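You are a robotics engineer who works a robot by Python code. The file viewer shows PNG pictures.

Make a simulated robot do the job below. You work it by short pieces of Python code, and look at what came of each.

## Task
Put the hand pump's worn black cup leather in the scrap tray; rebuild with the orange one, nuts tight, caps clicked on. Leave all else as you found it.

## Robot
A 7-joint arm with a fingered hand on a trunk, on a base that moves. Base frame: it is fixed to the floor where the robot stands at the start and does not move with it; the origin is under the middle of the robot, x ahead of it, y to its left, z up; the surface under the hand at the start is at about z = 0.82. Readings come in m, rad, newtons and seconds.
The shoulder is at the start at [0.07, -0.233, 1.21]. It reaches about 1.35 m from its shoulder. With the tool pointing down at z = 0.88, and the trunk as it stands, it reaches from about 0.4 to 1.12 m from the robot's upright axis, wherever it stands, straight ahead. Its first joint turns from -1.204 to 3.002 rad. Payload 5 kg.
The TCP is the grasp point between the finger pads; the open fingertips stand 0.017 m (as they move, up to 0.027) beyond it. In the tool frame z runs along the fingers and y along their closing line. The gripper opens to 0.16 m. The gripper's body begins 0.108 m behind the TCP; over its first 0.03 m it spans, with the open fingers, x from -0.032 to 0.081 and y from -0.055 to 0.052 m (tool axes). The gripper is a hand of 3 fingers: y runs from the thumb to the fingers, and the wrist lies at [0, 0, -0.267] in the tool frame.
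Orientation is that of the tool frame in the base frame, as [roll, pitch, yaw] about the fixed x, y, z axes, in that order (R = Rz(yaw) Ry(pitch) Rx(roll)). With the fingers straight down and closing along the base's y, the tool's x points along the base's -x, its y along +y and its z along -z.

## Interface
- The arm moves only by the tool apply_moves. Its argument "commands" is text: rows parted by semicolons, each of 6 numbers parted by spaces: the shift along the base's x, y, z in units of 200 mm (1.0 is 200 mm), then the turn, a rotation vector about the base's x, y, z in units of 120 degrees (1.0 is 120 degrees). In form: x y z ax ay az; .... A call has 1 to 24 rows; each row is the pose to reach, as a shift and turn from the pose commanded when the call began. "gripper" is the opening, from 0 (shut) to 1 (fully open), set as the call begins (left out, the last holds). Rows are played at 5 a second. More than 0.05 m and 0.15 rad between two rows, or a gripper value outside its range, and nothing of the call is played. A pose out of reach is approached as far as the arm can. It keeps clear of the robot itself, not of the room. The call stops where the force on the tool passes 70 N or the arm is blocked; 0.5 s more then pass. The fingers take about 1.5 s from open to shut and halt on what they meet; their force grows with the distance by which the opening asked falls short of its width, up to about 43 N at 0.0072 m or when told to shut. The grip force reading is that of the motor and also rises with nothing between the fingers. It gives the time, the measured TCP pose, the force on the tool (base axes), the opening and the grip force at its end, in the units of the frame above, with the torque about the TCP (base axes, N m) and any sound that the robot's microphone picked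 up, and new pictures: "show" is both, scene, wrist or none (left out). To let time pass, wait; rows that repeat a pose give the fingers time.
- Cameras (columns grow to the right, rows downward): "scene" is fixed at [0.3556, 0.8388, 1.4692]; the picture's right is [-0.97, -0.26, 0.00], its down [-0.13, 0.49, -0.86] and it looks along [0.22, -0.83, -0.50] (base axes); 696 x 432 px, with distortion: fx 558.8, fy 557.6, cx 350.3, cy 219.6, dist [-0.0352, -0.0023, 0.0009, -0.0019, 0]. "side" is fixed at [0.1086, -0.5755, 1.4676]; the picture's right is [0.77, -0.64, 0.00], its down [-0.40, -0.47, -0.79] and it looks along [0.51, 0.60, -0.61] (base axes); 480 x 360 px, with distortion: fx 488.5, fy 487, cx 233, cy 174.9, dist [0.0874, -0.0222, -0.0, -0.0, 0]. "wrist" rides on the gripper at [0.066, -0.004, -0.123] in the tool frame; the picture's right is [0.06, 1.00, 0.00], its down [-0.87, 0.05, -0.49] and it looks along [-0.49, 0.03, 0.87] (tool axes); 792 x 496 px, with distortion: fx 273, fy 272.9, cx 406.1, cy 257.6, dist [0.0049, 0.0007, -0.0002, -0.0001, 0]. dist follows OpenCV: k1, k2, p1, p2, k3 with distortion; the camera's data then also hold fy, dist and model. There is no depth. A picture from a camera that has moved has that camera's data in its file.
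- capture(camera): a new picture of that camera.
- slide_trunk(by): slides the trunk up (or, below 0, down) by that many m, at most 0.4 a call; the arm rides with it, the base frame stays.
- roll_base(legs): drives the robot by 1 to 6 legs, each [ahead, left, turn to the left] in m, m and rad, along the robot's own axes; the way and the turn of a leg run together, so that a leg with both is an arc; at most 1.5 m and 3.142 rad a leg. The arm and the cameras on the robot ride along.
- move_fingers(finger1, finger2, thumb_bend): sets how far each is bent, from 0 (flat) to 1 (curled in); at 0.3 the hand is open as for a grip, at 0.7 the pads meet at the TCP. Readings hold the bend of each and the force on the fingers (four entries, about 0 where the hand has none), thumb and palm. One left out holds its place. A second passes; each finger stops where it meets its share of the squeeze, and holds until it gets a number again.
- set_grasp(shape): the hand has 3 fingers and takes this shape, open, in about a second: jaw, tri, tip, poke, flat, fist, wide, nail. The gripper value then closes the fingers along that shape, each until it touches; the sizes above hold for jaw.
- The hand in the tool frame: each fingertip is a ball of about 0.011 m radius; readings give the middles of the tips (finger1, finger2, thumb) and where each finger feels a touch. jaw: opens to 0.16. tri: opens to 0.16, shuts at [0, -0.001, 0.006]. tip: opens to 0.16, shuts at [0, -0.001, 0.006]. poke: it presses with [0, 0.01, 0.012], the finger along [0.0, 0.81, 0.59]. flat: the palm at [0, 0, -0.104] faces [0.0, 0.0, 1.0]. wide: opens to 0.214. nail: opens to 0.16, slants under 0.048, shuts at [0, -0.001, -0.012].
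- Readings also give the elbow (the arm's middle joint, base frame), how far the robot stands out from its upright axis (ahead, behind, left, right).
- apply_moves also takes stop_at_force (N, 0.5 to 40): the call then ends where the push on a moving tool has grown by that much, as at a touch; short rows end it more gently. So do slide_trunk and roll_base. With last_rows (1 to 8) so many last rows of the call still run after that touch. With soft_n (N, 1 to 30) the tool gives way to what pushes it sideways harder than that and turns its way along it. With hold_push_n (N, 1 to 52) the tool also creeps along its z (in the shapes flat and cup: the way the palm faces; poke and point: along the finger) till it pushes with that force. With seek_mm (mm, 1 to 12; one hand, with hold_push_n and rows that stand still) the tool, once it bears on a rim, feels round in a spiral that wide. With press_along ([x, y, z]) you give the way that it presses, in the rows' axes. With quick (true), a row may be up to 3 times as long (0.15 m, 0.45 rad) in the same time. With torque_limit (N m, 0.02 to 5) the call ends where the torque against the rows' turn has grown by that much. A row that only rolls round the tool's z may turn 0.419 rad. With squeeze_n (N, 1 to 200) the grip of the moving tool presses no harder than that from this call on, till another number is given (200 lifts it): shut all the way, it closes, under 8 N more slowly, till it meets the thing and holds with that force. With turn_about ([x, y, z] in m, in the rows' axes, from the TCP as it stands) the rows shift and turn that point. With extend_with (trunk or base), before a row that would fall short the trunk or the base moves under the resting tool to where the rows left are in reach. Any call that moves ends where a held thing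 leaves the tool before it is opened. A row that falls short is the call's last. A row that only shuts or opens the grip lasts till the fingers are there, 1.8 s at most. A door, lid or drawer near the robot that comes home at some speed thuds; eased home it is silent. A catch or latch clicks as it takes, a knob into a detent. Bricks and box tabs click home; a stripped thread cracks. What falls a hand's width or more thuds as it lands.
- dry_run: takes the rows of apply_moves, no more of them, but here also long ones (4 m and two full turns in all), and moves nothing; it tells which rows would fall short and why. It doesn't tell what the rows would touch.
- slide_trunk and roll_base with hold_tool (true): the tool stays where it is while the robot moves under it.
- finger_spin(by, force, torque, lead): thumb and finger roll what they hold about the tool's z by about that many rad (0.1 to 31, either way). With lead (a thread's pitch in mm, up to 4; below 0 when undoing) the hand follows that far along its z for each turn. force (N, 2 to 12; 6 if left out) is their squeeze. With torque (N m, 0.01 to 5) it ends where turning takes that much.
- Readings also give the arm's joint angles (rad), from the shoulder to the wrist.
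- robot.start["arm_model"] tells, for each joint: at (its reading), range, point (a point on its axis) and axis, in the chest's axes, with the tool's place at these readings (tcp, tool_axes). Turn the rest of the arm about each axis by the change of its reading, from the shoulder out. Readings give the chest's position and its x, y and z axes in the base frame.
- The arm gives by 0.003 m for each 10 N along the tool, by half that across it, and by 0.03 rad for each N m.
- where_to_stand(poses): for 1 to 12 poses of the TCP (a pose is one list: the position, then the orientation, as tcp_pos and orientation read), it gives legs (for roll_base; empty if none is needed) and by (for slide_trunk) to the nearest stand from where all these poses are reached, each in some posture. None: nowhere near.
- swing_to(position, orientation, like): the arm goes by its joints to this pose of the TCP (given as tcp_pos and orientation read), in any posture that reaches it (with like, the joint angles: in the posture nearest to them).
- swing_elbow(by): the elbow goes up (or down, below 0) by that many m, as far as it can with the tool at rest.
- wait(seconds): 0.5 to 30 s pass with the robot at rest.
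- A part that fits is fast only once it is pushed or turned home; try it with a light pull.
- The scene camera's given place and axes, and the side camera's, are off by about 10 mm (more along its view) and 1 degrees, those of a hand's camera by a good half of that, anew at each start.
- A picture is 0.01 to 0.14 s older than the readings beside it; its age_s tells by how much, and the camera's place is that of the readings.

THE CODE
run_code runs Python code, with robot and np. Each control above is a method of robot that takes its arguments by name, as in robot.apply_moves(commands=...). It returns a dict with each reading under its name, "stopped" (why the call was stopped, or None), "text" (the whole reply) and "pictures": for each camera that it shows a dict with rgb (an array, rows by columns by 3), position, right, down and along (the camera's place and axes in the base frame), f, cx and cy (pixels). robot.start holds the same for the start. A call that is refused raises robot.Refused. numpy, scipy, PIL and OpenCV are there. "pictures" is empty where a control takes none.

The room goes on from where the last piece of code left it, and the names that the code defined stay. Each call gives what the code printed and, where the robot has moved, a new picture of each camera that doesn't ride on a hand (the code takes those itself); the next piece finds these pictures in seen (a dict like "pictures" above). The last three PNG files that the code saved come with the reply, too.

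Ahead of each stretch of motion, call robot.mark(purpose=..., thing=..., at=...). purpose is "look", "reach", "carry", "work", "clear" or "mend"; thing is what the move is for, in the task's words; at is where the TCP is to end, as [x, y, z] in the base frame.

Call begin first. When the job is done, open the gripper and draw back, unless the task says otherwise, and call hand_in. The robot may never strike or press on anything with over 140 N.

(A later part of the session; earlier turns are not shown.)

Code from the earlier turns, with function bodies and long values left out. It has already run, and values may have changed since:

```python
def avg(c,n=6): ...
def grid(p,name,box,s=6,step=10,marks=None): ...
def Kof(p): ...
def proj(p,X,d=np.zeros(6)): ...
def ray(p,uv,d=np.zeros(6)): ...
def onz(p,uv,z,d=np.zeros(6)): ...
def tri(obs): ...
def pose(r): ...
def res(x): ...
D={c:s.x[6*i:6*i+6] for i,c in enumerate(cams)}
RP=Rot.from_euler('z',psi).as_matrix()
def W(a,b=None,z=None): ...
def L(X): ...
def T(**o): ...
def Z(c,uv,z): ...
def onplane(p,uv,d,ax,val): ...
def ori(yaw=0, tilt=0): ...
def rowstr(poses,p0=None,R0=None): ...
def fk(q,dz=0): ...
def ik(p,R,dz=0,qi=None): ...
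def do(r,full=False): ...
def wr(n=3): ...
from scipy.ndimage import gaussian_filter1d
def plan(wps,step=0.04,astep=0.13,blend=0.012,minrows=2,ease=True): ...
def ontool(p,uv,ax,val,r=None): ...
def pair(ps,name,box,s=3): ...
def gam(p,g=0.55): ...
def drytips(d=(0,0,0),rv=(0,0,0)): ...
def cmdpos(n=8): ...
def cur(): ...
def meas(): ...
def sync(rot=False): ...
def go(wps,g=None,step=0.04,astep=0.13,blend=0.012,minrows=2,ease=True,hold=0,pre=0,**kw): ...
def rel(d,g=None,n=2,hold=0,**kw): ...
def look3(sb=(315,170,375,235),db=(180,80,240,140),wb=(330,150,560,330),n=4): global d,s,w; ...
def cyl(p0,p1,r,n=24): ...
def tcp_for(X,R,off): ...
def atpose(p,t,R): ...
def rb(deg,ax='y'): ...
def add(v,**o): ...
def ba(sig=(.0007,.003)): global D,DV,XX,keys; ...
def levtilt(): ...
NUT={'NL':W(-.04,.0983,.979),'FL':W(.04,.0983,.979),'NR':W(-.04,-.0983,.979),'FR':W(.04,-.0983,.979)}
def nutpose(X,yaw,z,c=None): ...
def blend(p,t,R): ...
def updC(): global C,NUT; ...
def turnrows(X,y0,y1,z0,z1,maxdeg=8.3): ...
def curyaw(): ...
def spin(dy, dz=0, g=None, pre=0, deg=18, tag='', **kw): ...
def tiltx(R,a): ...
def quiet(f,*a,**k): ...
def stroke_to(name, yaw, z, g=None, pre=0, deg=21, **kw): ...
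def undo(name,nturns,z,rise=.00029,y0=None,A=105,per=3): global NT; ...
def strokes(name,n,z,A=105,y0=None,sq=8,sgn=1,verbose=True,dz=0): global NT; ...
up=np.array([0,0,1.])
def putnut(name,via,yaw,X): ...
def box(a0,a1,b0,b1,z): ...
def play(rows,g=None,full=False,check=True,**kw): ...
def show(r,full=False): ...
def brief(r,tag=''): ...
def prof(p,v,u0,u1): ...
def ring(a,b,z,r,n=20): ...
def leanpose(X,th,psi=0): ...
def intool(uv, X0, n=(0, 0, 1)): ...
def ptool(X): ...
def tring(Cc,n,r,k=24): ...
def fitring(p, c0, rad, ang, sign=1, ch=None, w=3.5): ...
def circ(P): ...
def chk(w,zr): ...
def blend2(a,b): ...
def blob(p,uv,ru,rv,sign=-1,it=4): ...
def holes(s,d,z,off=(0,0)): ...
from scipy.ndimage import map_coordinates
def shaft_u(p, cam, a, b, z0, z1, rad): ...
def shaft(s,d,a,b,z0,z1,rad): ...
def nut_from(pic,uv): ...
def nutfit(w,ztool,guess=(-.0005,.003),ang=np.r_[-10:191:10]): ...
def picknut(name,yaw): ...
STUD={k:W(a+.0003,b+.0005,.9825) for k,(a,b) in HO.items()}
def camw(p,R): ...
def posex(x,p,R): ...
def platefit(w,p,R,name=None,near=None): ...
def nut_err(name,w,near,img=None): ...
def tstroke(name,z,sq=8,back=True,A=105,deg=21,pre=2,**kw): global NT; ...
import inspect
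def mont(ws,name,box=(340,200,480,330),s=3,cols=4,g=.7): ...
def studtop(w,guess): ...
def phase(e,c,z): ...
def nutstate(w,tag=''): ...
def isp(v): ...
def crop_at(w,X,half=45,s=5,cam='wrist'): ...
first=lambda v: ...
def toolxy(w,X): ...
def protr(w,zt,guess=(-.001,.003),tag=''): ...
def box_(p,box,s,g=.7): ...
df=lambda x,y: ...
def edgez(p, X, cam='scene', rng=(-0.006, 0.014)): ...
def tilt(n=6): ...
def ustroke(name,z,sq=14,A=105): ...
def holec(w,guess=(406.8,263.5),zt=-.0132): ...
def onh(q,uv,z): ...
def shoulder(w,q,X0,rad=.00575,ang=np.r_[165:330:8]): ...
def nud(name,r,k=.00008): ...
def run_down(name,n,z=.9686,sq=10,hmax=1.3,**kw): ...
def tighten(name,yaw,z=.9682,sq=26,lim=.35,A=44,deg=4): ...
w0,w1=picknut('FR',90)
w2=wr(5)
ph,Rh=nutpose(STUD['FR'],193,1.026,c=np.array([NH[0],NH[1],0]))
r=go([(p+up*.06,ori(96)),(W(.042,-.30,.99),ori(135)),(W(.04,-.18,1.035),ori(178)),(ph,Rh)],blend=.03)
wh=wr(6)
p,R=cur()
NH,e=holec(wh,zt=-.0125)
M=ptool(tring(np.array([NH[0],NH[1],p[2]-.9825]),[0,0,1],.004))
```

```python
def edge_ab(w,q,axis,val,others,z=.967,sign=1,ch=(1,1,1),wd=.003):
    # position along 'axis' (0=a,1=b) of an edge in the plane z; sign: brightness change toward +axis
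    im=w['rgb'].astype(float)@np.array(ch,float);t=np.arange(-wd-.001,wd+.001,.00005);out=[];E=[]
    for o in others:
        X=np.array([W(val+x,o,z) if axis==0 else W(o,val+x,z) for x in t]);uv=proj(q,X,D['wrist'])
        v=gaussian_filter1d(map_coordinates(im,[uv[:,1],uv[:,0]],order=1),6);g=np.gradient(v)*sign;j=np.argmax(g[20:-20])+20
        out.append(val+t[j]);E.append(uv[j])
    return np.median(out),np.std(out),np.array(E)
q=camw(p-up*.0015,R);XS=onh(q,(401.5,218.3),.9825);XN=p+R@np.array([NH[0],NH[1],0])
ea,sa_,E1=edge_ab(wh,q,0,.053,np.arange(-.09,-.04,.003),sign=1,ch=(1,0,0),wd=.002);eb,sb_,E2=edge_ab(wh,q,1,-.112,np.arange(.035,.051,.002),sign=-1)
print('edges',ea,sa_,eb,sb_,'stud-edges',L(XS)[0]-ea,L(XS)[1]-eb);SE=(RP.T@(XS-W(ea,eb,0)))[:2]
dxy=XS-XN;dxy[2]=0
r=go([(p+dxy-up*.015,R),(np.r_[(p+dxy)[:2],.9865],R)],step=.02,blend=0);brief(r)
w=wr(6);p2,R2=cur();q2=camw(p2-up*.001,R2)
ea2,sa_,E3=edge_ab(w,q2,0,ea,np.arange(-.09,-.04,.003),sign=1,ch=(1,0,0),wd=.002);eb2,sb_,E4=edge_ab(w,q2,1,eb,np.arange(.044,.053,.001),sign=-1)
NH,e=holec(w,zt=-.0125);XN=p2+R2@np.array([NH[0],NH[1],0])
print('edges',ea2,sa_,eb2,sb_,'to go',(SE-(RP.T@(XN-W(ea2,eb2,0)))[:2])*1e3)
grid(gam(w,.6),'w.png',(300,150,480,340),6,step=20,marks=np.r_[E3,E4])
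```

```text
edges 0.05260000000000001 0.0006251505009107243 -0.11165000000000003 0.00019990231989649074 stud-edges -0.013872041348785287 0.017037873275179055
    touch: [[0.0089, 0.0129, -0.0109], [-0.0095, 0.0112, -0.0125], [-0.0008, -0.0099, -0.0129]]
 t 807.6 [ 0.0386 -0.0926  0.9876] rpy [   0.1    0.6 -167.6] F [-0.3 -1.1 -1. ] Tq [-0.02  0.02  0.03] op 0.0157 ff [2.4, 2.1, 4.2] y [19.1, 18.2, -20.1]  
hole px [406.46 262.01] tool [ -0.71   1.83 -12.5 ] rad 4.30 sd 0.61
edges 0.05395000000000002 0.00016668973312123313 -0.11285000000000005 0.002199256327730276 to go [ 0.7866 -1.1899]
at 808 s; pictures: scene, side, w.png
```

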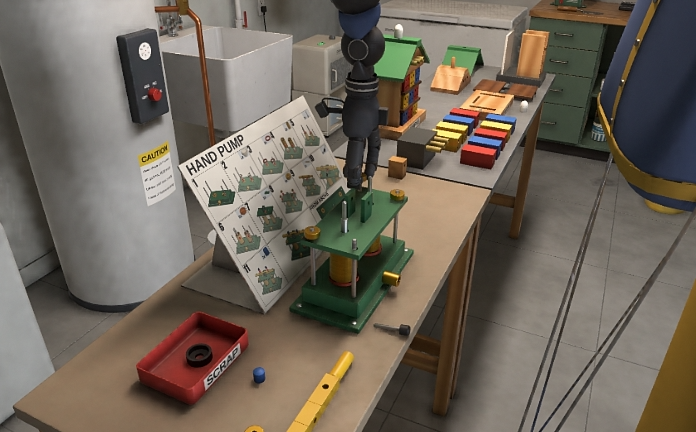

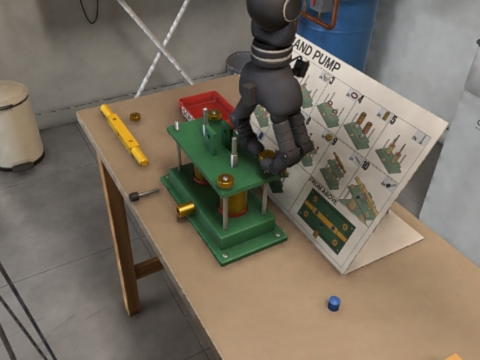

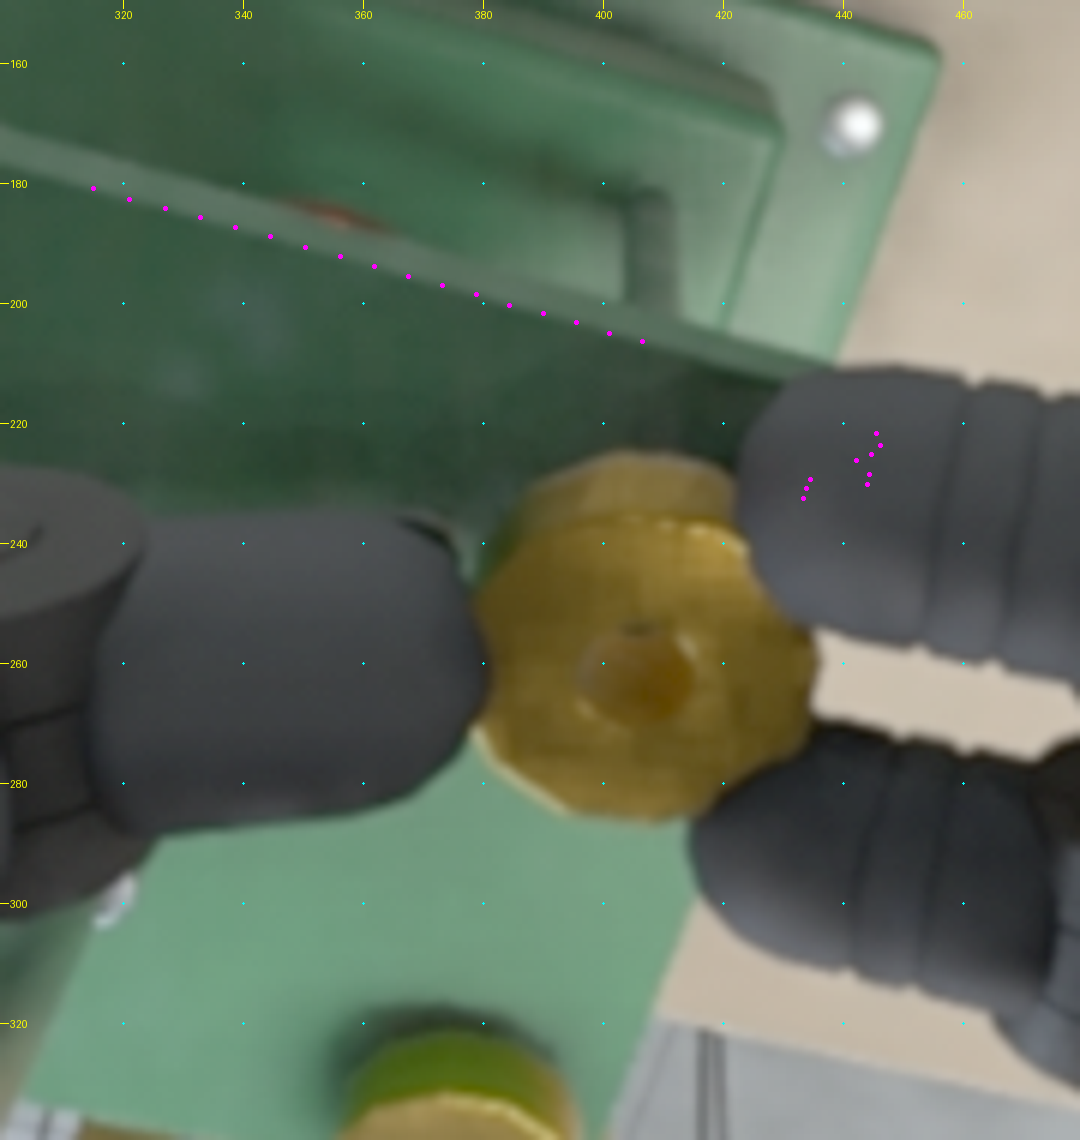

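```python
NH=np.r_[intool(np.array([[406.1,262.8]]),-.0125)[:2],-.0125];print(NH)
grid(gam(w,.8),'m1.png',(345,320,405,375),14,step=5)
for dz1,dz2 in ((-.0015,-.001),(-.002,0),(-.001,.0005)):
    q=camw(ph+up*dz1,Rh);q2=camw(p2+up*dz2,R2);XS=onh(q,(401.5,218.3),.9825);XN=p2+R2@np.array([NH[0],NH[1],0])
    ea,s1,E1=edge_ab(wh,q,0,.0527,np.arange(-.08,-.04,.002),sign=1,ch=(1,0,0),wd=.0012);eb,s2,E2=edge_ab(wh,q,1,-.112,np.arange(-.034,-.024,.001),sign=-1,ch=(1,0,0))
    ea2,s3,E3=edge_ab(w,q2,0,ea,np.arange(-.08,-.04,.002),sign=1,ch=(1,0,0),wd=.002);eb2,s4,E4=edge_ab(w,q2,1,eb,np.arange(-.034,-.024,.001),sign=-1,ch=(1,0,0))
    print(np.round([ea,eb,ea2,eb2],4),np.round([s1,s2,s3,s4],4),'to go',(RP.T@((XS-W(ea,eb,0))-(XN-W(ea2,eb2,0))))[:2]*1e3,'NR1',L(onh(q,(373.8,311.7),.9825)))
    print('  stud foot',L(onh(q,(402.7,174),.866)),L(onh(q2,(407.5,184.5),.866)))
```

```text
[-0.0011  0.0017 -0.0125]
[ 0.0524 -0.1127  0.0539 -0.1139] [0.0002 0.0001 0.0001 0.0001] to go [ 1.3937 -1.1754] NR1 [-0.0419 -0.0957  0.9825]
  stud foot [ 0.0385 -0.0934  0.866 ] [ 0.039 -0.095  0.866]
[ 0.0526 -0.1127  0.0536 -0.1142] [0.0002 0.0001 0.0001 0.0001] to go [ 1.0911 -1.4785] NR1 [-0.0415 -0.0957  0.9825]
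  stud foot [ 0.0387 -0.0934  0.866 ] [ 0.0388 -0.0951  0.866 ]
[ 0.0522 -0.1128  0.0534 -0.1143] [0.0002 0.0001 0.0001 0.0001] to go [ 0.8213 -1.5223] NR1 [-0.0424 -0.0958  0.9825]
  stud foot [ 0.0384 -0.0935  0.866 ] [ 0.0387 -0.0951  0.866 ]
at 808 s; pictures: m1.png
```

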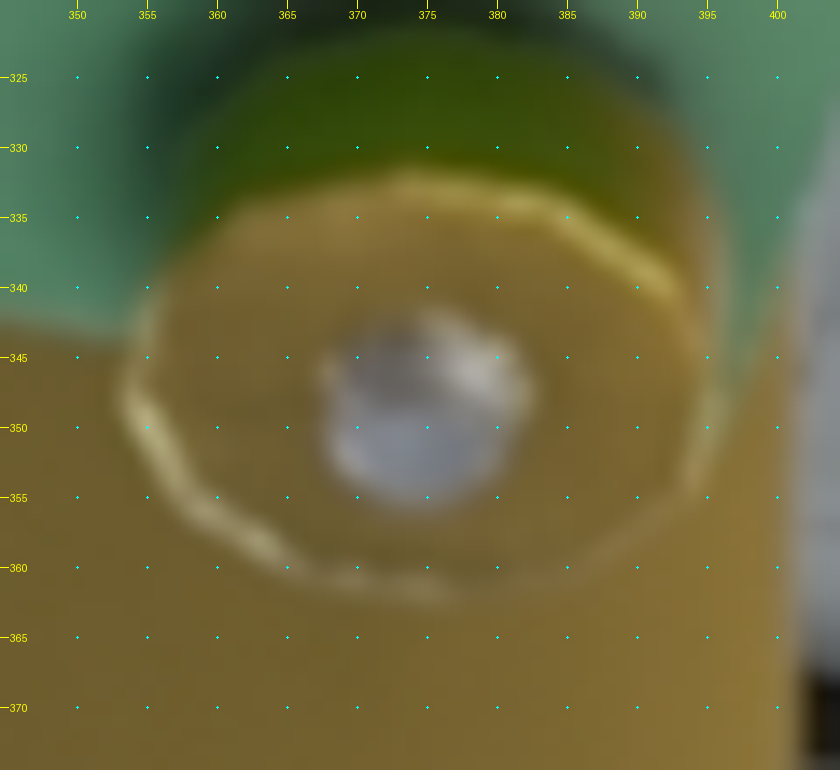

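```python
def fr_err(w):
    p2,R2=cur();q=camw(ph-up*.0015,Rh);q2=camw(p2,R2);XS=onh(q,(401.5,218.3),.9825);XN=p2+R2@np.array([NH[0]+.0005,NH[1],0])
    ea,s1,E1=edge_ab(wh,q,0,.0527,np.arange(-.08,-.04,.002),sign=1,ch=(1,0,0),wd=.0012);eb,s2,E2=edge_ab(wh,q,1,-.112,np.arange(-.034,-.024,.001),sign=-1,ch=(1,0,0))
    ea2,s3,E3=edge_ab(w,q2,0,ea,np.arange(-.08,-.04,.002),sign=1,ch=(1,0,0),wd=.002);eb2,s4,E4=edge_ab(w,q2,1,eb,np.arange(-.034,-.024,.001),sign=-1,ch=(1,0,0))
    e=(RP.T@((XS-W(ea,eb,0))-(XN-W(ea2,eb2,0))))[:2];print('to go',e*1e3,np.round([s3,s4],4));return e
p,R=cur();p1=p+RP@np.array([.0004,-.0015,-.0025])
r=go([(p1,R)],step=.002,blend=0,ease=False);brief(r)
e=fr_err(wr(5))
if np.abs(e).max()<.002:
    p1=p1+RP@np.r_[e*.7*(np.abs(e)>.0003),-.001]
    r=go([(p1,R),(np.r_[p1[:2],.9682],R)],step=.002,blend=0,ease=False,stop_at_force=2.2);brief(r)
w=wr(5);fr_err(w);grid(gam(w,.8),'w.png',(350,205,470,315),8,step=20)
```

```text
touch: [[0.0088, 0.0128, -0.0116], [-0.0091, 0.011, -0.0126], [-0.0001, -0.0103, -0.0132]]
 t 808.4 [ 0.0398 -0.0944  0.986 ] rpy [   0.1    0.6 -167.6] F [0.4 0.1 0. ] Tq [-0.02 -0.01  0.01] op 0.0157 ff [2.4, 2.0, 4.3] y [19.1, 18.2, -20.1]  
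to go [-0.0685  0.4121] [0.0001 0.0002]
    touch: [[0.0094, 0.0129, -0.0121], [-0.0085, 0.0106, -0.0104], [0.0001, -0.0101, -0.0135]]
    stopped in row 3: the force on the tool changed by as much as was asked; the commanded pose now lies on the row's line, as far along as the tool got
    cmd [ 0.0399 -0.0938  0.9825]
 t 809.4 [ 0.0401 -0.0932  0.982 ] rpy [   0.1    0.6 -167.6] F [-1.1  0.3 -1.6] Tq [ 0.01 -0.02  0.03] op 0.0159 ff [2.3, 2.6, 4.5] y [19.1, 18.6, -20.1] stopped in row 3: the force on the tool changed by as much as was asked; the commanded pose now lies on the row's line, as far along as the tool got 
to go [-0.6864  0.1349] [0.0001 0.0002]
at 809 s; pictures: scene, side, w.png
```

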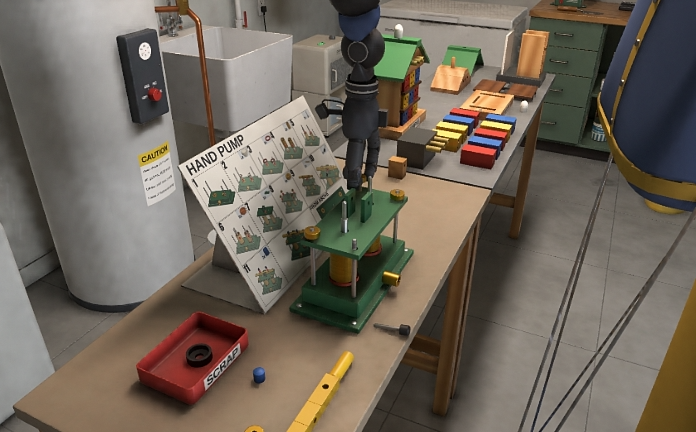

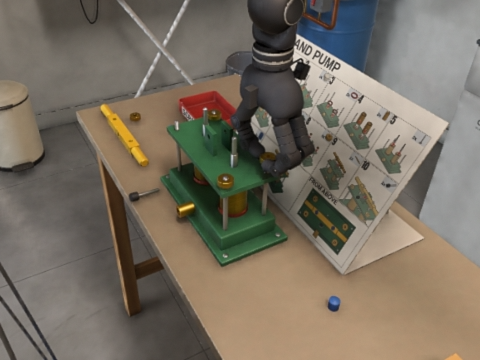

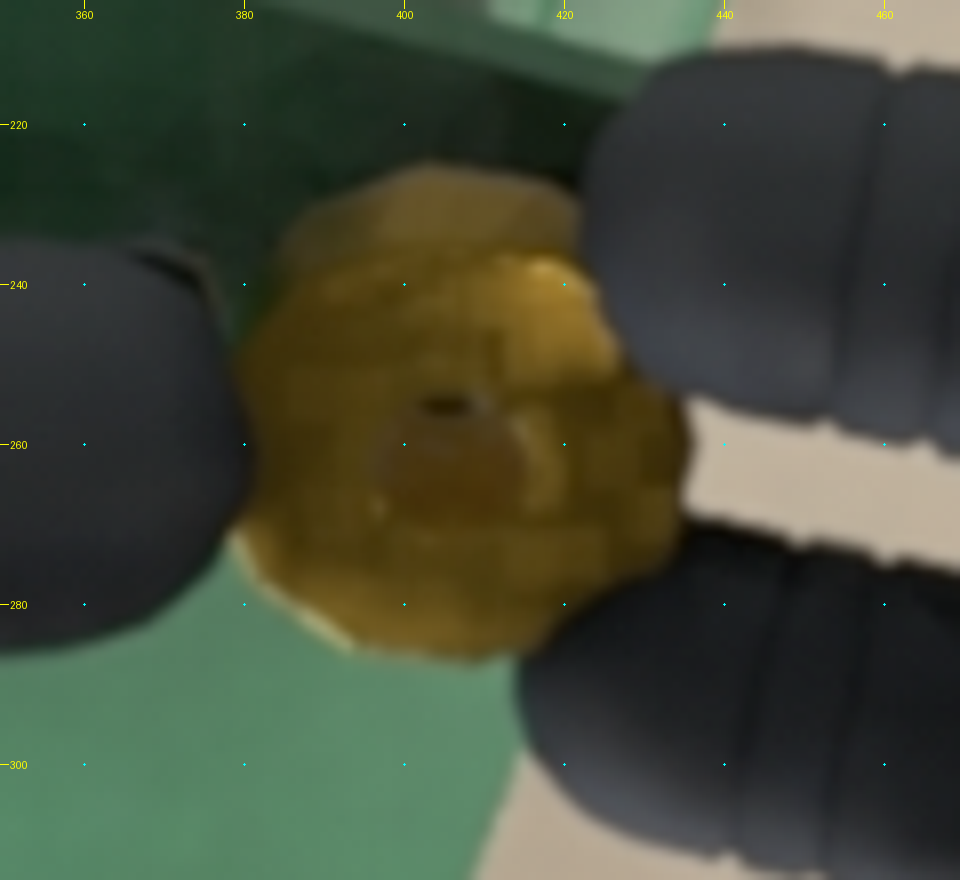

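```python
p,R=cur();p1=p+RP@np.array([-.0006,0,-.0004])
r=go([(p1,R),(np.r_[p1[:2],.9685],R)],step=.002,blend=0,ease=False,stop_at_force=2.8);brief(r)
w=wr(5);fr_err(w);grid(gam(w,.8),'w.png',(350,205,470,315),8,step=20)
```

```text
touch: [[0.0088, 0.0117, -0.0116], [-0.0088, 0.0115, -0.0113], [0.0002, -0.0115, -0.0123]]
    stopped in row 8: the force on the tool changed by as much as was asked; the commanded pose now lies on the row's line, as far along as the tool got
    cmd [ 0.0393 -0.0938  0.9698]
 t 811.8 [ 0.0394 -0.0942  0.9696] rpy [   0.1    0.6 -167.6] F [-3.   0.1 -1.6] Tq [ 0.01 -0.02  0.01] op 0.0162 ff [1.6, 3.0, 4.5] y [17.3, 18.6, -20.1] stopped in row 8: the force on the tool changed by as much as was asked; the commanded pose now lies on the row's line, as far along as the tool got 
to go [0.2098 0.3548] [0.0002 0.0006]
at 812 s; pictures: scene, side, w.png
```

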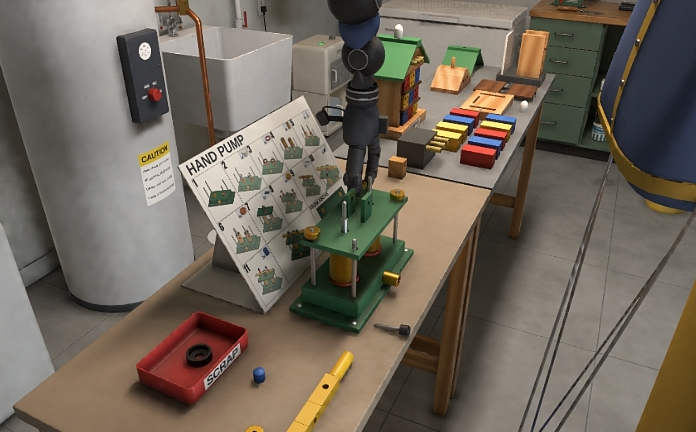

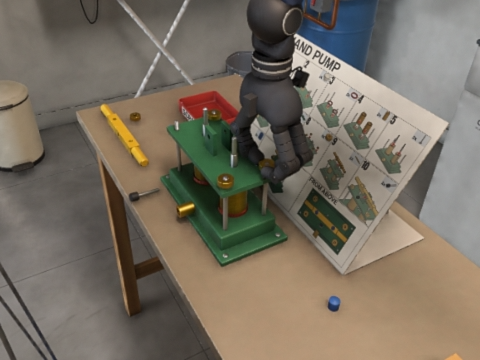

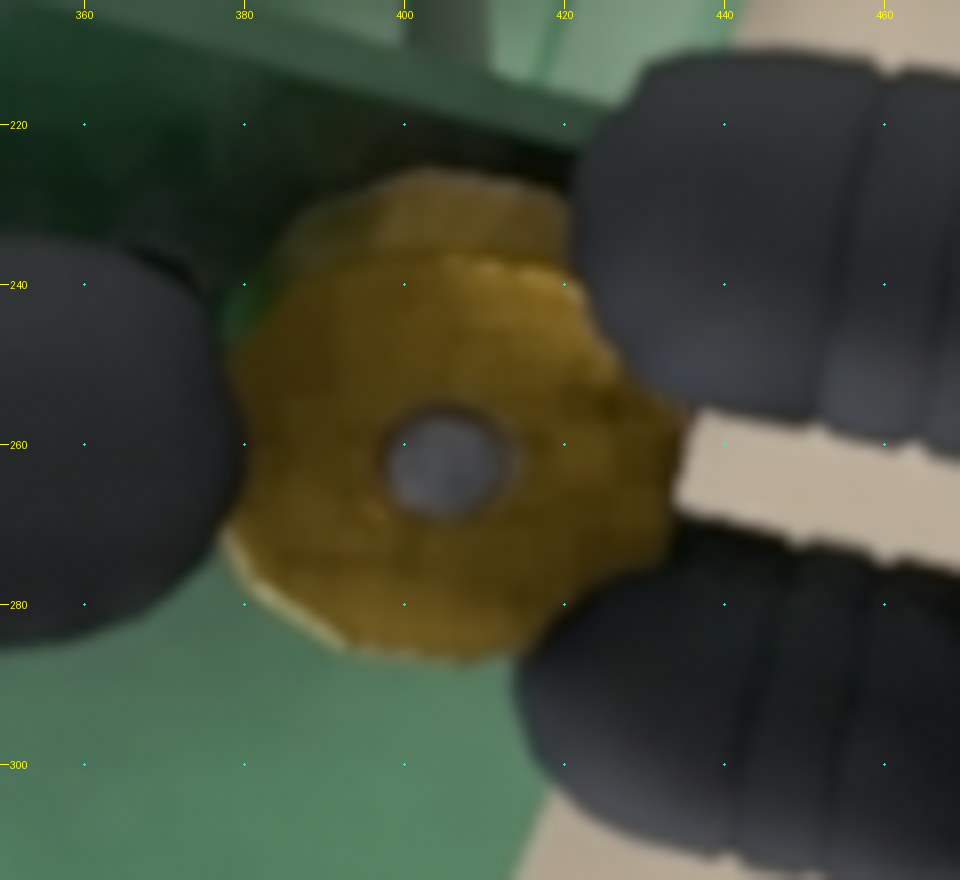

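```python
print(curyaw());assert abs(curyaw()-193)<2
p,R=cur();NUT['FR']=p+R@np.array([NH[0],NH[1],0])+RP@np.array([-.0008,.0002,0]);NT=0;WS=[]
robot.mark(purpose='work',thing='far-right nut',at=[float(x) for x in p])
r=tstroke('FR',.9692,back=False,deg=15)
if not r['stopped'] and np.linalg.norm(r['force'])<10:
    nud('FR',r);r=run_down('FR',3,z=.9688,hmax=5)
mont(WS+[wr(3)],'m1.png')
```

```text
193.0
0.29 t 813.5 [ 0.0401 -0.0954  0.9692] rpy [ 0.3  0.5 87.3] F [ 4.1 -1.  -2.2] Tq [0.06 0.07 0.03] op 0.0162 ff [2.2, 1.2, 5.9] y [17.3, 18.6, -20.9]  
0.58 t 819.1 [ 0.0422 -0.0959  0.9686] rpy [ 0.2  0.6 87.2] F [ 5.  -3.2  0.1] Tq [0.06 0.04 0.05] op 0.0161 ff [5.7, 2.0, 10.2] y [18.4, 17.1, -20.2]  
 [ -0.2   2.8 -12.8] rad 13.87 sd 0.28 h -1.33
0.88 t 824.8 [ 0.0418 -0.0972  0.9688] rpy [ 0.4  0.3 87.4] F [ 2.5 -3.   0.6] Tq [0.03 0.03 0.04] op 0.0165 ff [5.5, 2.2, 7.6] y [18.1, 17.9, -20.5]  
 [ -0.6   2.5 -12.6] rad 13.89 sd 0.27 h -0.58
1.17 t 831.5 [ 0.0429 -0.097   0.9692] rpy [ 0.1  0.7 87.4] F [ 0.4 -3.7  0.5] Tq [ 0.06 -0.02  0.05] op 0.0162 ff [5.8, 3.6, 7.3] y [17.7, 18.9, -19.4]  
 [ -2.1   1.6 -11.7] rad 13.95 sd 0.40 h -0.33
at 832 s; pictures: scene, side, m1.png
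```

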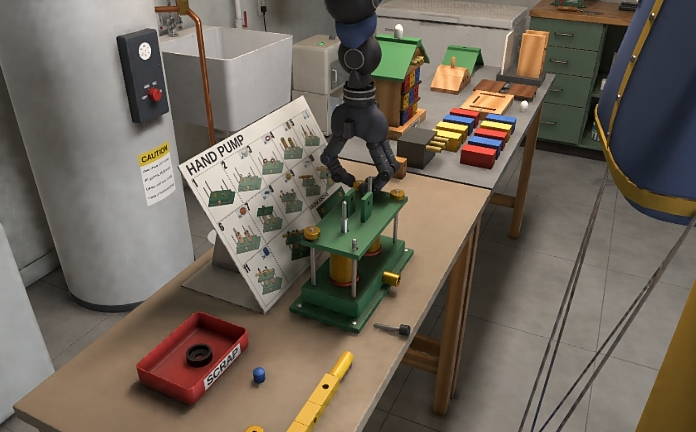

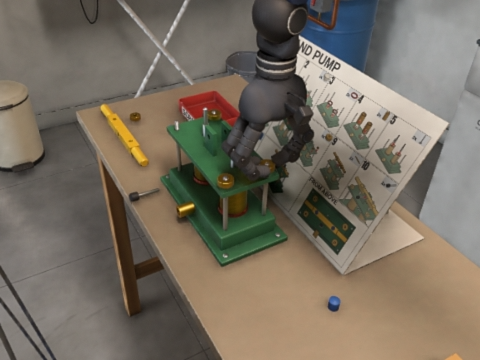

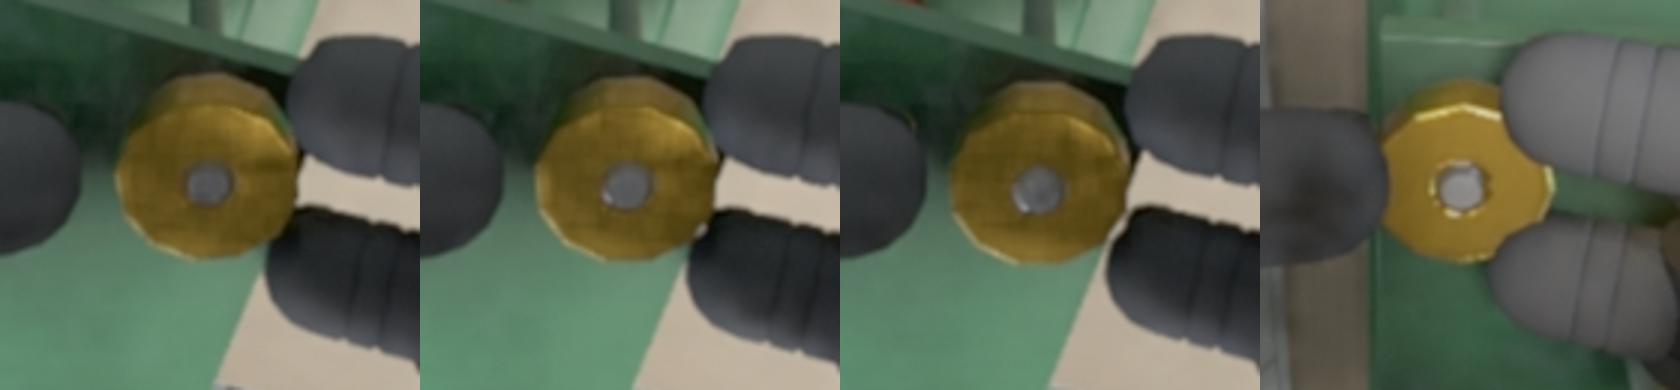

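```python
r=run_down('FR',6,z=.9686,hmax=1.5)
if r is not None and not r['stopped'] and r['ft_torque'][2]<.13:
    r=run_down('FR',3,z=.9684,sq=20,hmax=2.9,deg=12,pre=3,torque_limit=.25)
mont(WS[-7:]+[wr(3)],'m1.png');tilt()
```

```text
1.46 t 837.5 [ 0.0427 -0.0966  0.9697] rpy [ 0.1  0.3 87.4] F [ 1.3 -4.4  0.9] Tq [ 0.07  0.   -0.01] op 0.0162 ff [5.8, 3.6, 7.0] y [16.8, 18.7, -20.2]  
 [ -2.3   1.9 -11. ] rad 13.96 sd 0.40 h -0.11
1.75 t 842.7 [ 0.042  -0.0981  0.9687] rpy [ 0.5  0.2 87.3] F [-0.8  0.7  0. ] Tq [ 0.01 -0.02  0.02] op 0.0159 ff [4.5, 4.6, 7.2] y [17.2, 17.8, -19.9]  
 [ -3.1   0.6 -11.2] rad 14.11 sd 0.31 h 0.45
2.04 t 847.5 [ 0.0423 -0.0976  0.9682] rpy [ 0.3  0.4 87. ] F [ 0.2 -3.3  0.9] Tq [0.06 0.01 0.02] op 0.0167 ff [6.1, 3.6, 8.1] y [17.0, 18.0, -19.9]  
 [ -2.4   1.3 -10.9] rad 14.06 sd 0.29 h 0.72
2.33 t 852.6 [ 0.0415 -0.0959  0.97  ] rpy [ 0.4  0.5 87.3] F [-1.9  1.6  2.6] Tq [0.03 0.04 0.08] op 0.0175 ff [5.1, 6.0, 6.7] y [19.2, 19.3, -20.2]  
 [ -1.1   1.9 -11.8] rad 13.82 sd 0.40 h 0.93
2.62 t 857.8 [ 0.0416 -0.0962  0.9682] rpy [ 0.1  0.2 87.4] F [-0.2  1.3  0.4] Tq [ 0.   -0.07  0.03] op 0.0162 ff [5.8, 5.1, 5.9] y [17.6, 18.3, -20.3]  
 [ -1.6   1.5 -10.3] rad 13.97 sd 0.36 h 1.15
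2.92 t 863.0 [ 0.0414 -0.0969  0.9691] rpy [ 0.3  0.5 87.3] F [ 2.8 -2.9 -0.3] Tq [ 0.03 -0.    0.02] op 0.0175 ff [5.8, 3.3, 8.7] y [18.7, 17.6, -20.4]  
 [-2.4  1.6 -9.1] rad 14.09 sd 0.31 h 1.86
3.21 t 869.5 [ 0.0418 -0.0968  0.9695] rpy [ 0.6  0.4 87.3] F [ 2.4 -3.1  1.5] Tq [0.02 0.1  0.03] op 0.0167 ff [10.6, 9.6, 18.5] y [19.5, 18.8, -20.0]  
 [-1.3  1.2 -9.8] rad 13.88 sd 0.31 h 1.83
3.50 t 876.6 [ 0.0407 -0.0975  0.9685] rpy [ 0.3  0.3 88.2] F [0.4 1.2 0.2] Tq [-0.01 -0.08  0.21] op 0.0143 ff [12.6, 7.7, 13.9] y [16.6, 17.8, -19.7] stopped in row 12: the torque grew by the amount asked; the commanded pose is now the measured one 
plate edge up by [ 0.2  0.1 -0.4  0.   0.9 -4.4 -2.3]
at 877 s; pictures: scene, side, m1.png
```

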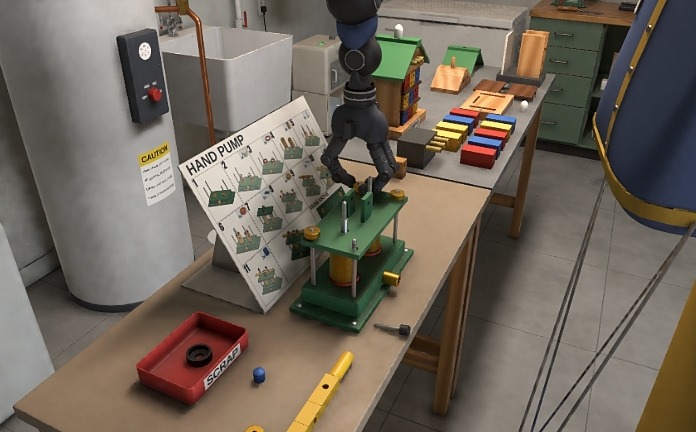

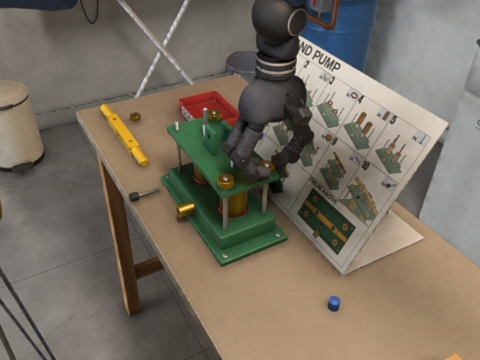

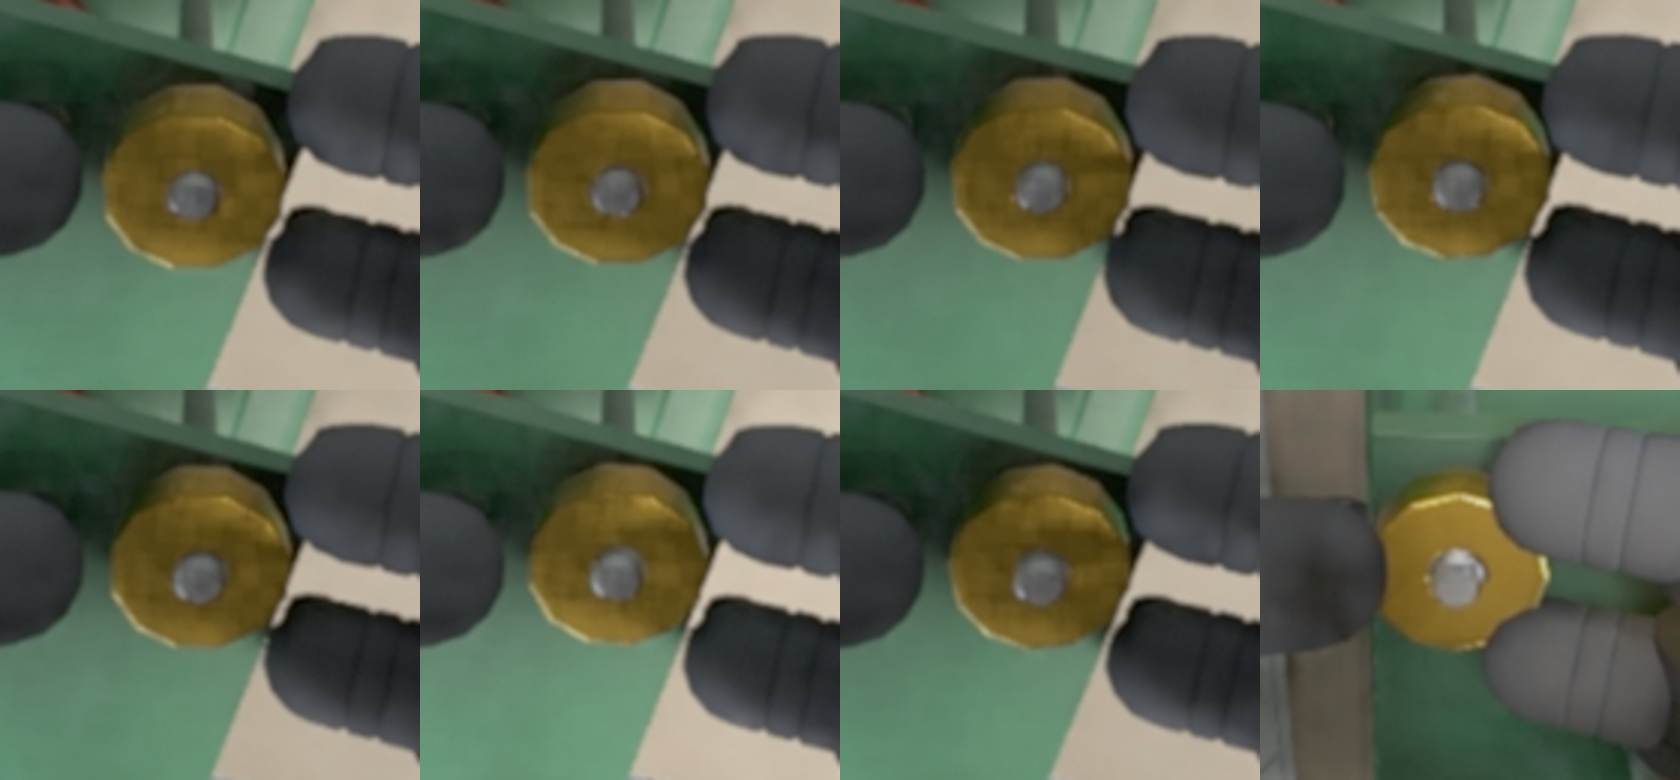

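```python
r,wa,wb=tighten('FR',128,z=.9684)
mont([wa,wb],'m1.png',cols=2,s=5);tilt()
```

```text
back t 878.5 [ 0.041  -0.0952  0.9692] rpy [  0.3   0.3 128. ] F [ 0.8  0.1 -0.7] Tq [-0.01 -0.01  0.02] op 0.0291 ff [0.0, 0.1, 0.1] y [24.8, 26.3, -26.7]  
 [ -0.35   1.09 -11.  ] 13.8 low-ctr 9.53 area 231 phase 5.2 amp 0.17
 [-1.6  1.3 -8.7] rad 14.20 sd 0.16 h 2.29
tight t 885.4 [ 0.04   -0.1004  0.9679] rpy [ 0.5  0.5 85. ] F [-0.4 -3.4 -0.1] Tq [0.03 0.01 0.22] op 0.0143 ff [8.1, 17.2, 20.4] y [12.8, 21.3, -20.1] stopped in row 15: the torque grew by the amount asked; the commanded pose is now the measured one 
plate edge up by [ 0.3  0.1 -0.4  0.   0.9 -4.4 -2.4]
at 885 s; pictures: scene, side, m1.png
```

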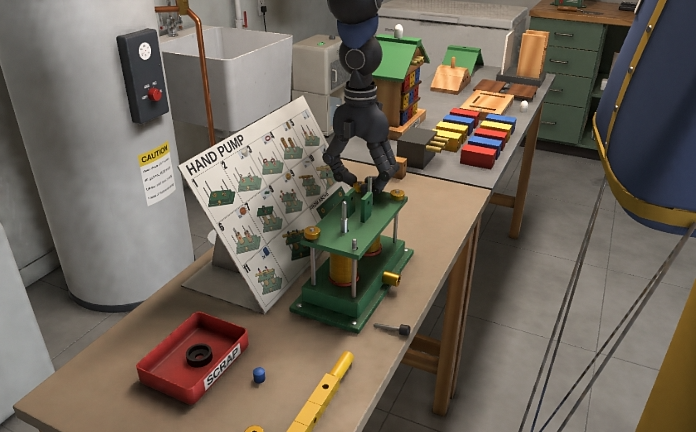

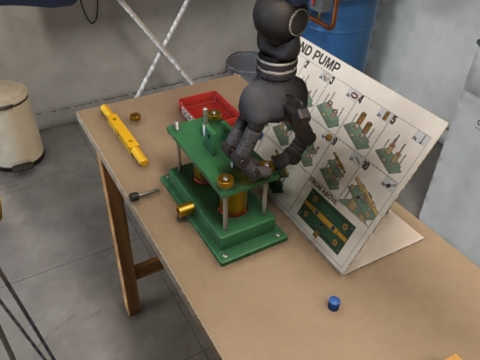

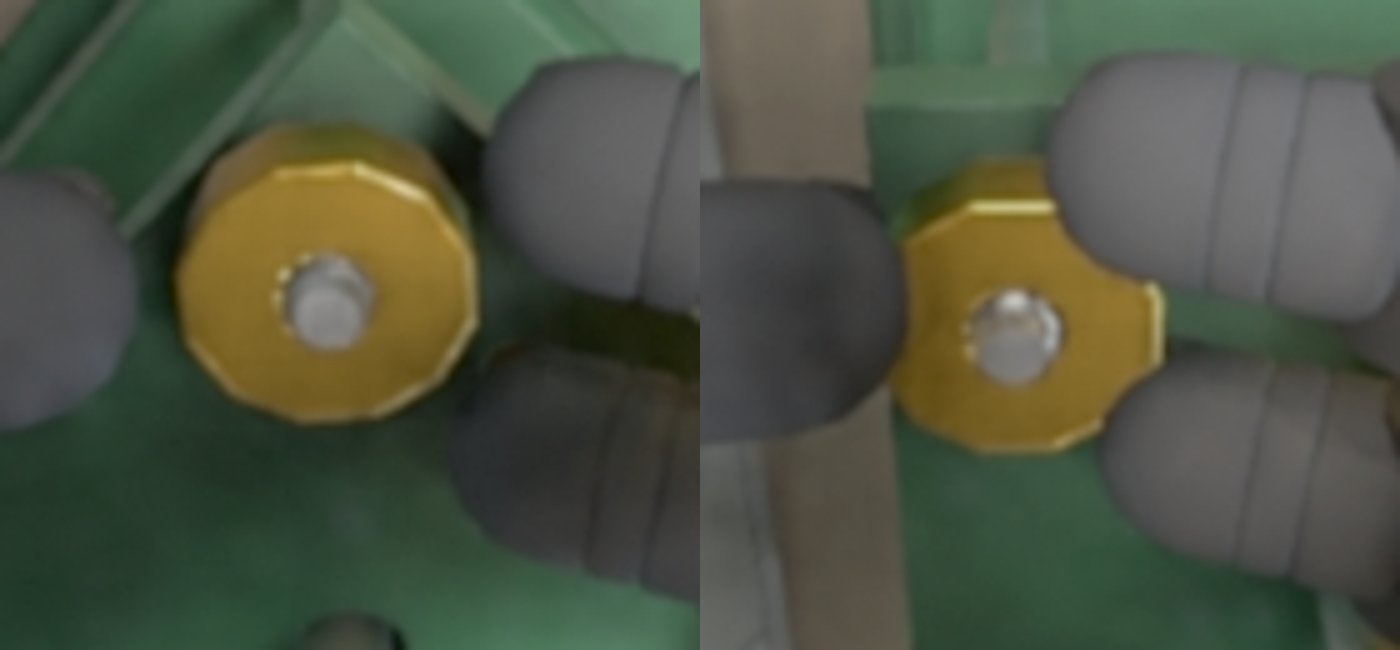

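```python
r,wa2,wb2=tighten('FR',128,z=.9680,sq=32,A=32)
mont([wa,wa2,wb2],'m1.png',cols=3,s=4)
```

```text
back t 887.6 [ 0.0423 -0.0961  0.968 ] rpy [  0.2   0.7 127.8] F [0.4 0.1 0.2] Tq [0.02 0.02 0.01] op 0.0291 ff [0.1, 0.0, 0.0] y [25.4, 24.9, -26.4]  
 [ -1.92   0.96 -11.  ] 13.97 low-ctr 9.34 area 246 phase -7.4 amp 0.16
 [ -2.3   1.1 -10. ] rad 14.27 sd 0.17 h 2.20
tight t 890.6 [ 0.0419 -0.0991  0.9675] rpy [  0.5   1.  115.1] F [0.6 0.6 0.3] Tq [-0.07 -0.07  0.16] op 0.0143 ff [14.0, 13.7, 24.9] y [16.4, 18.1, -19.2] stopped in row 8: the torque grew by the amount asked; the commanded pose is now the measured one
at 891 s; pictures: scene, side, m1.png
```

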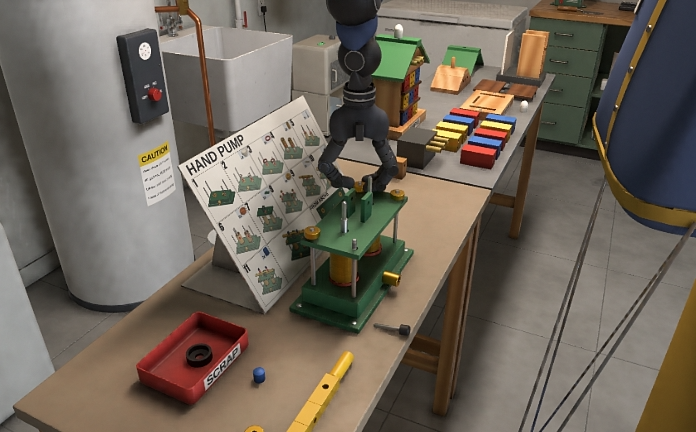

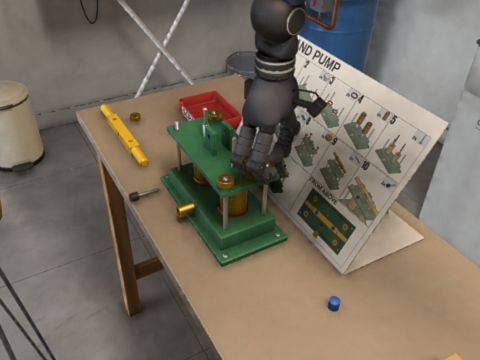

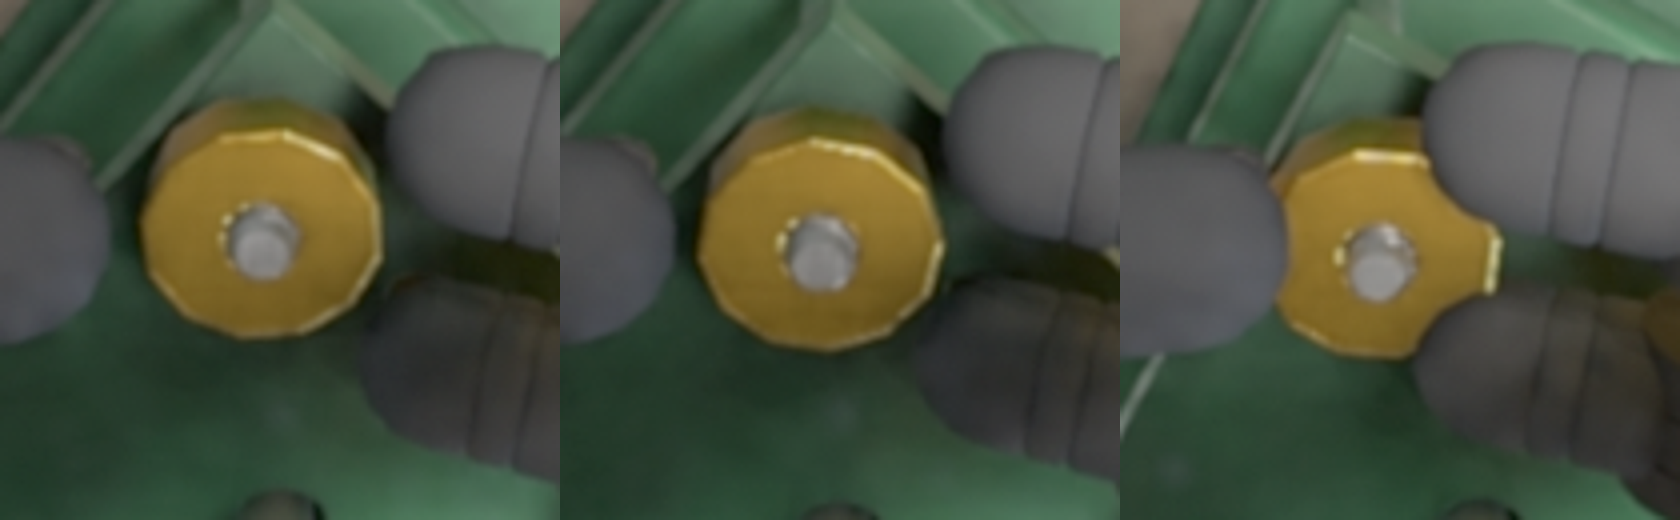

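```python
p,R=cur();pe,Re=nutpose(NUT['NR'],104,.9684)
robot.mark(purpose='reach',thing='near-right nut',at=[float(x) for x in pe])
r=go([(p+up*.027,R),(W(0,-.104,1.0),ori(105)),(pe+up*.027,Re),(pe+up*.018,Re)],g=.031,pre=2,step=.02,blend=.012);brief(r)
w=wr(5);c,rad,sd,e=nutfit(w,cur()[0][2]-.979,ang=np.r_[0:360:6]);print(c,rad,sd)
if np.hypot(c[0]+.001,c[1]-.002)<.003 and sd<.0006:
    r=go([(pe,Re)],step=.008,stop_at_force=5);brief(r)
    wa=wr(5);nutstate(wa);protr(wa,wa['position'][2]-.979-.1235)
    robot.mark(purpose='work',thing='near-right nut',at=[float(x) for x in pe])
    r=stroke_to('NR',44,.9682,g=.010,pre=4,squeeze_n=32,deg=4,torque_limit=.35);brief(r);wb=wr(5)
    mont([w,wa,wb],'m1.png',cols=3,s=4);tilt()
```

```text
t 893.7 [-0.038  -0.0969  0.9862] rpy [  0.5   1.  103.9] F [-0.3  0.3 -0.9] Tq [ 0.03  0.01 -0.01] op 0.0286 ff [0.0, 0.1, 0.1] y [26.2, 26.2, -27.6]  
[-0.0014  0.0012  0.0074] 0.01386614605415167 0.0002706468543952831
 t 895.0 [-0.0399 -0.0953  0.9677] rpy [  0.7   1.  103.9] F [-1.4 -0.3  0.2] Tq [-0.02 -0.01 -0.01] op 0.0286 ff [0.0, 0.0, 0.0] y [26.2, 26.2, -27.6]  
 [ -1.04   0.12 -11.  ] 13.32 low-ctr 8.22 area 233 phase -3.6 amp 0.16
 [-1.5  0.5 -9.1] rad 14.10 sd 0.33 h 2.02
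 t 897.8 [-0.0394 -0.0967  0.9698] rpy [ 1.   1.  92.4] F [0.4 0.8 0. ] Tq [0.   0.03 0.01] op 0.0141 ff [14.2, 15.2, 21.2] y [17.6, 17.1, -19.7] stopped in row 8: the torque grew by the amount asked; the commanded pose is now the measured one 
plate edge up by [ 0.3  0.1  1.3  0.1  0.9 -5.   4.4]
at 898 s; pictures: scene, side, m1.png
```

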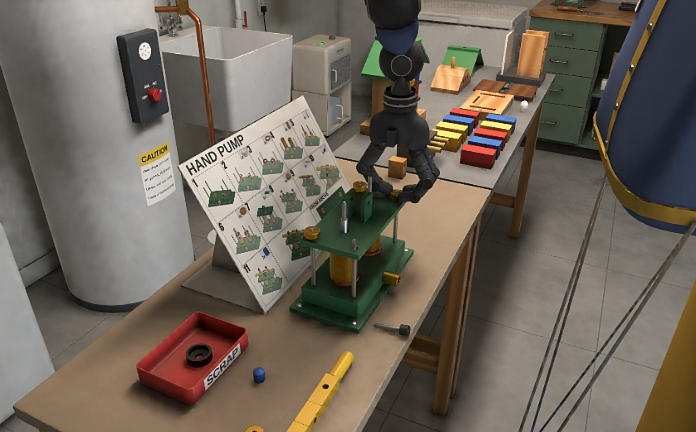

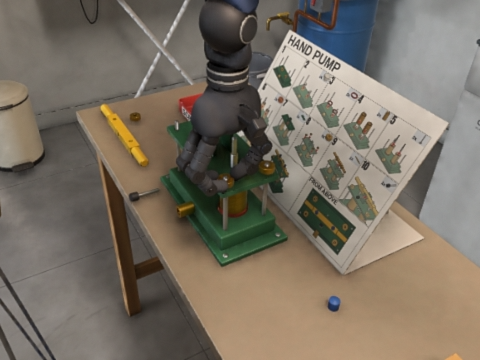

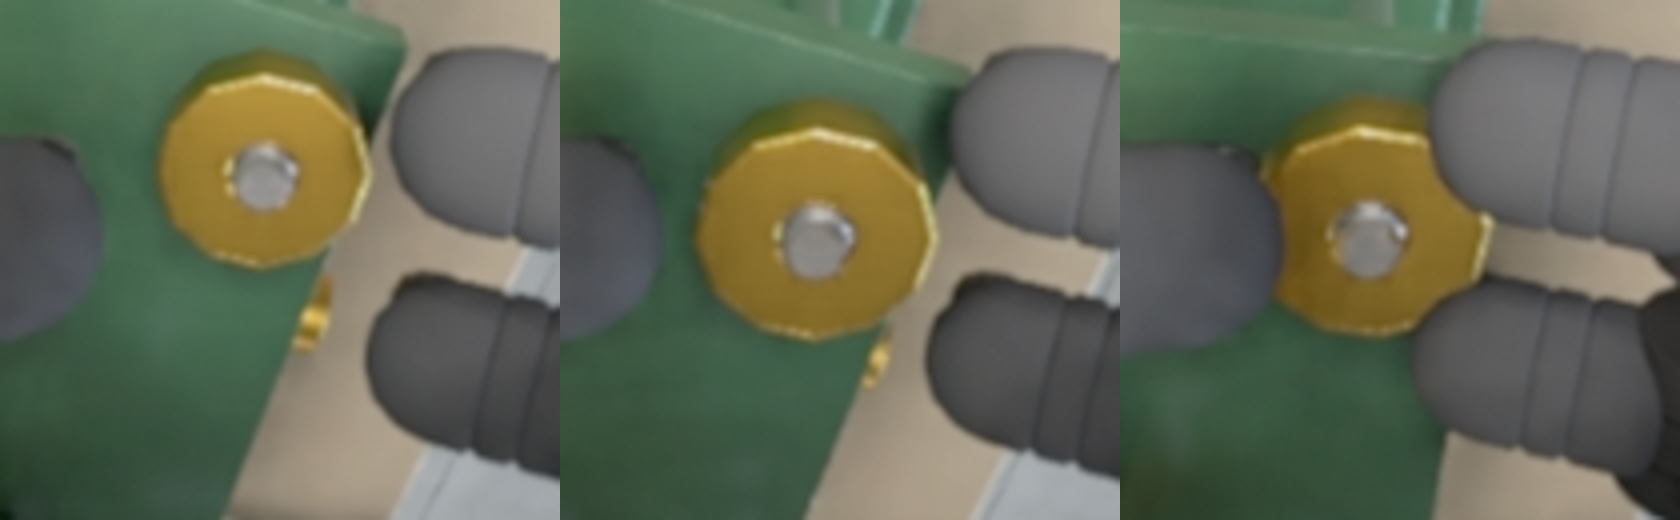

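```python
s=avg('side',6)
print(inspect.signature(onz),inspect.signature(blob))
X0=W(-.03,.40,.8318);u=proj(s,np.array([X0]),D['side'])[0];print(u)
sub=s['rgb'].astype(float)[int(u[1])-12:int(u[1])+12,int(u[0])-10:int(u[0])+12];m=np.clip((sub[:,:,0]-sub[:,:,2])/(sub.mean(2)+5)-.62,0,.4)
yy,xx=np.mgrid[:24,:22];cu=np.array([(m*xx).sum(),(m*yy).sum()])/m.sum()+[int(u[0])-10,int(u[1])-12];print(cu)
c,v=ray(s,np.array([cu]),D['side']);XN=(c+v*((.826-c[2])/v[:,2])[:,None])[0];print(L(XN))
grid(gam(s,.8),'m1.png',(100,95,170,140),12,step=10,marks=np.array([cu]))
```

```text
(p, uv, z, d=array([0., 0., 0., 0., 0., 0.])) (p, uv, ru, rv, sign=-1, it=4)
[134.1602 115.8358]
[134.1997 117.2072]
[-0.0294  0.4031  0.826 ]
at 898 s; pictures: m1.png
```

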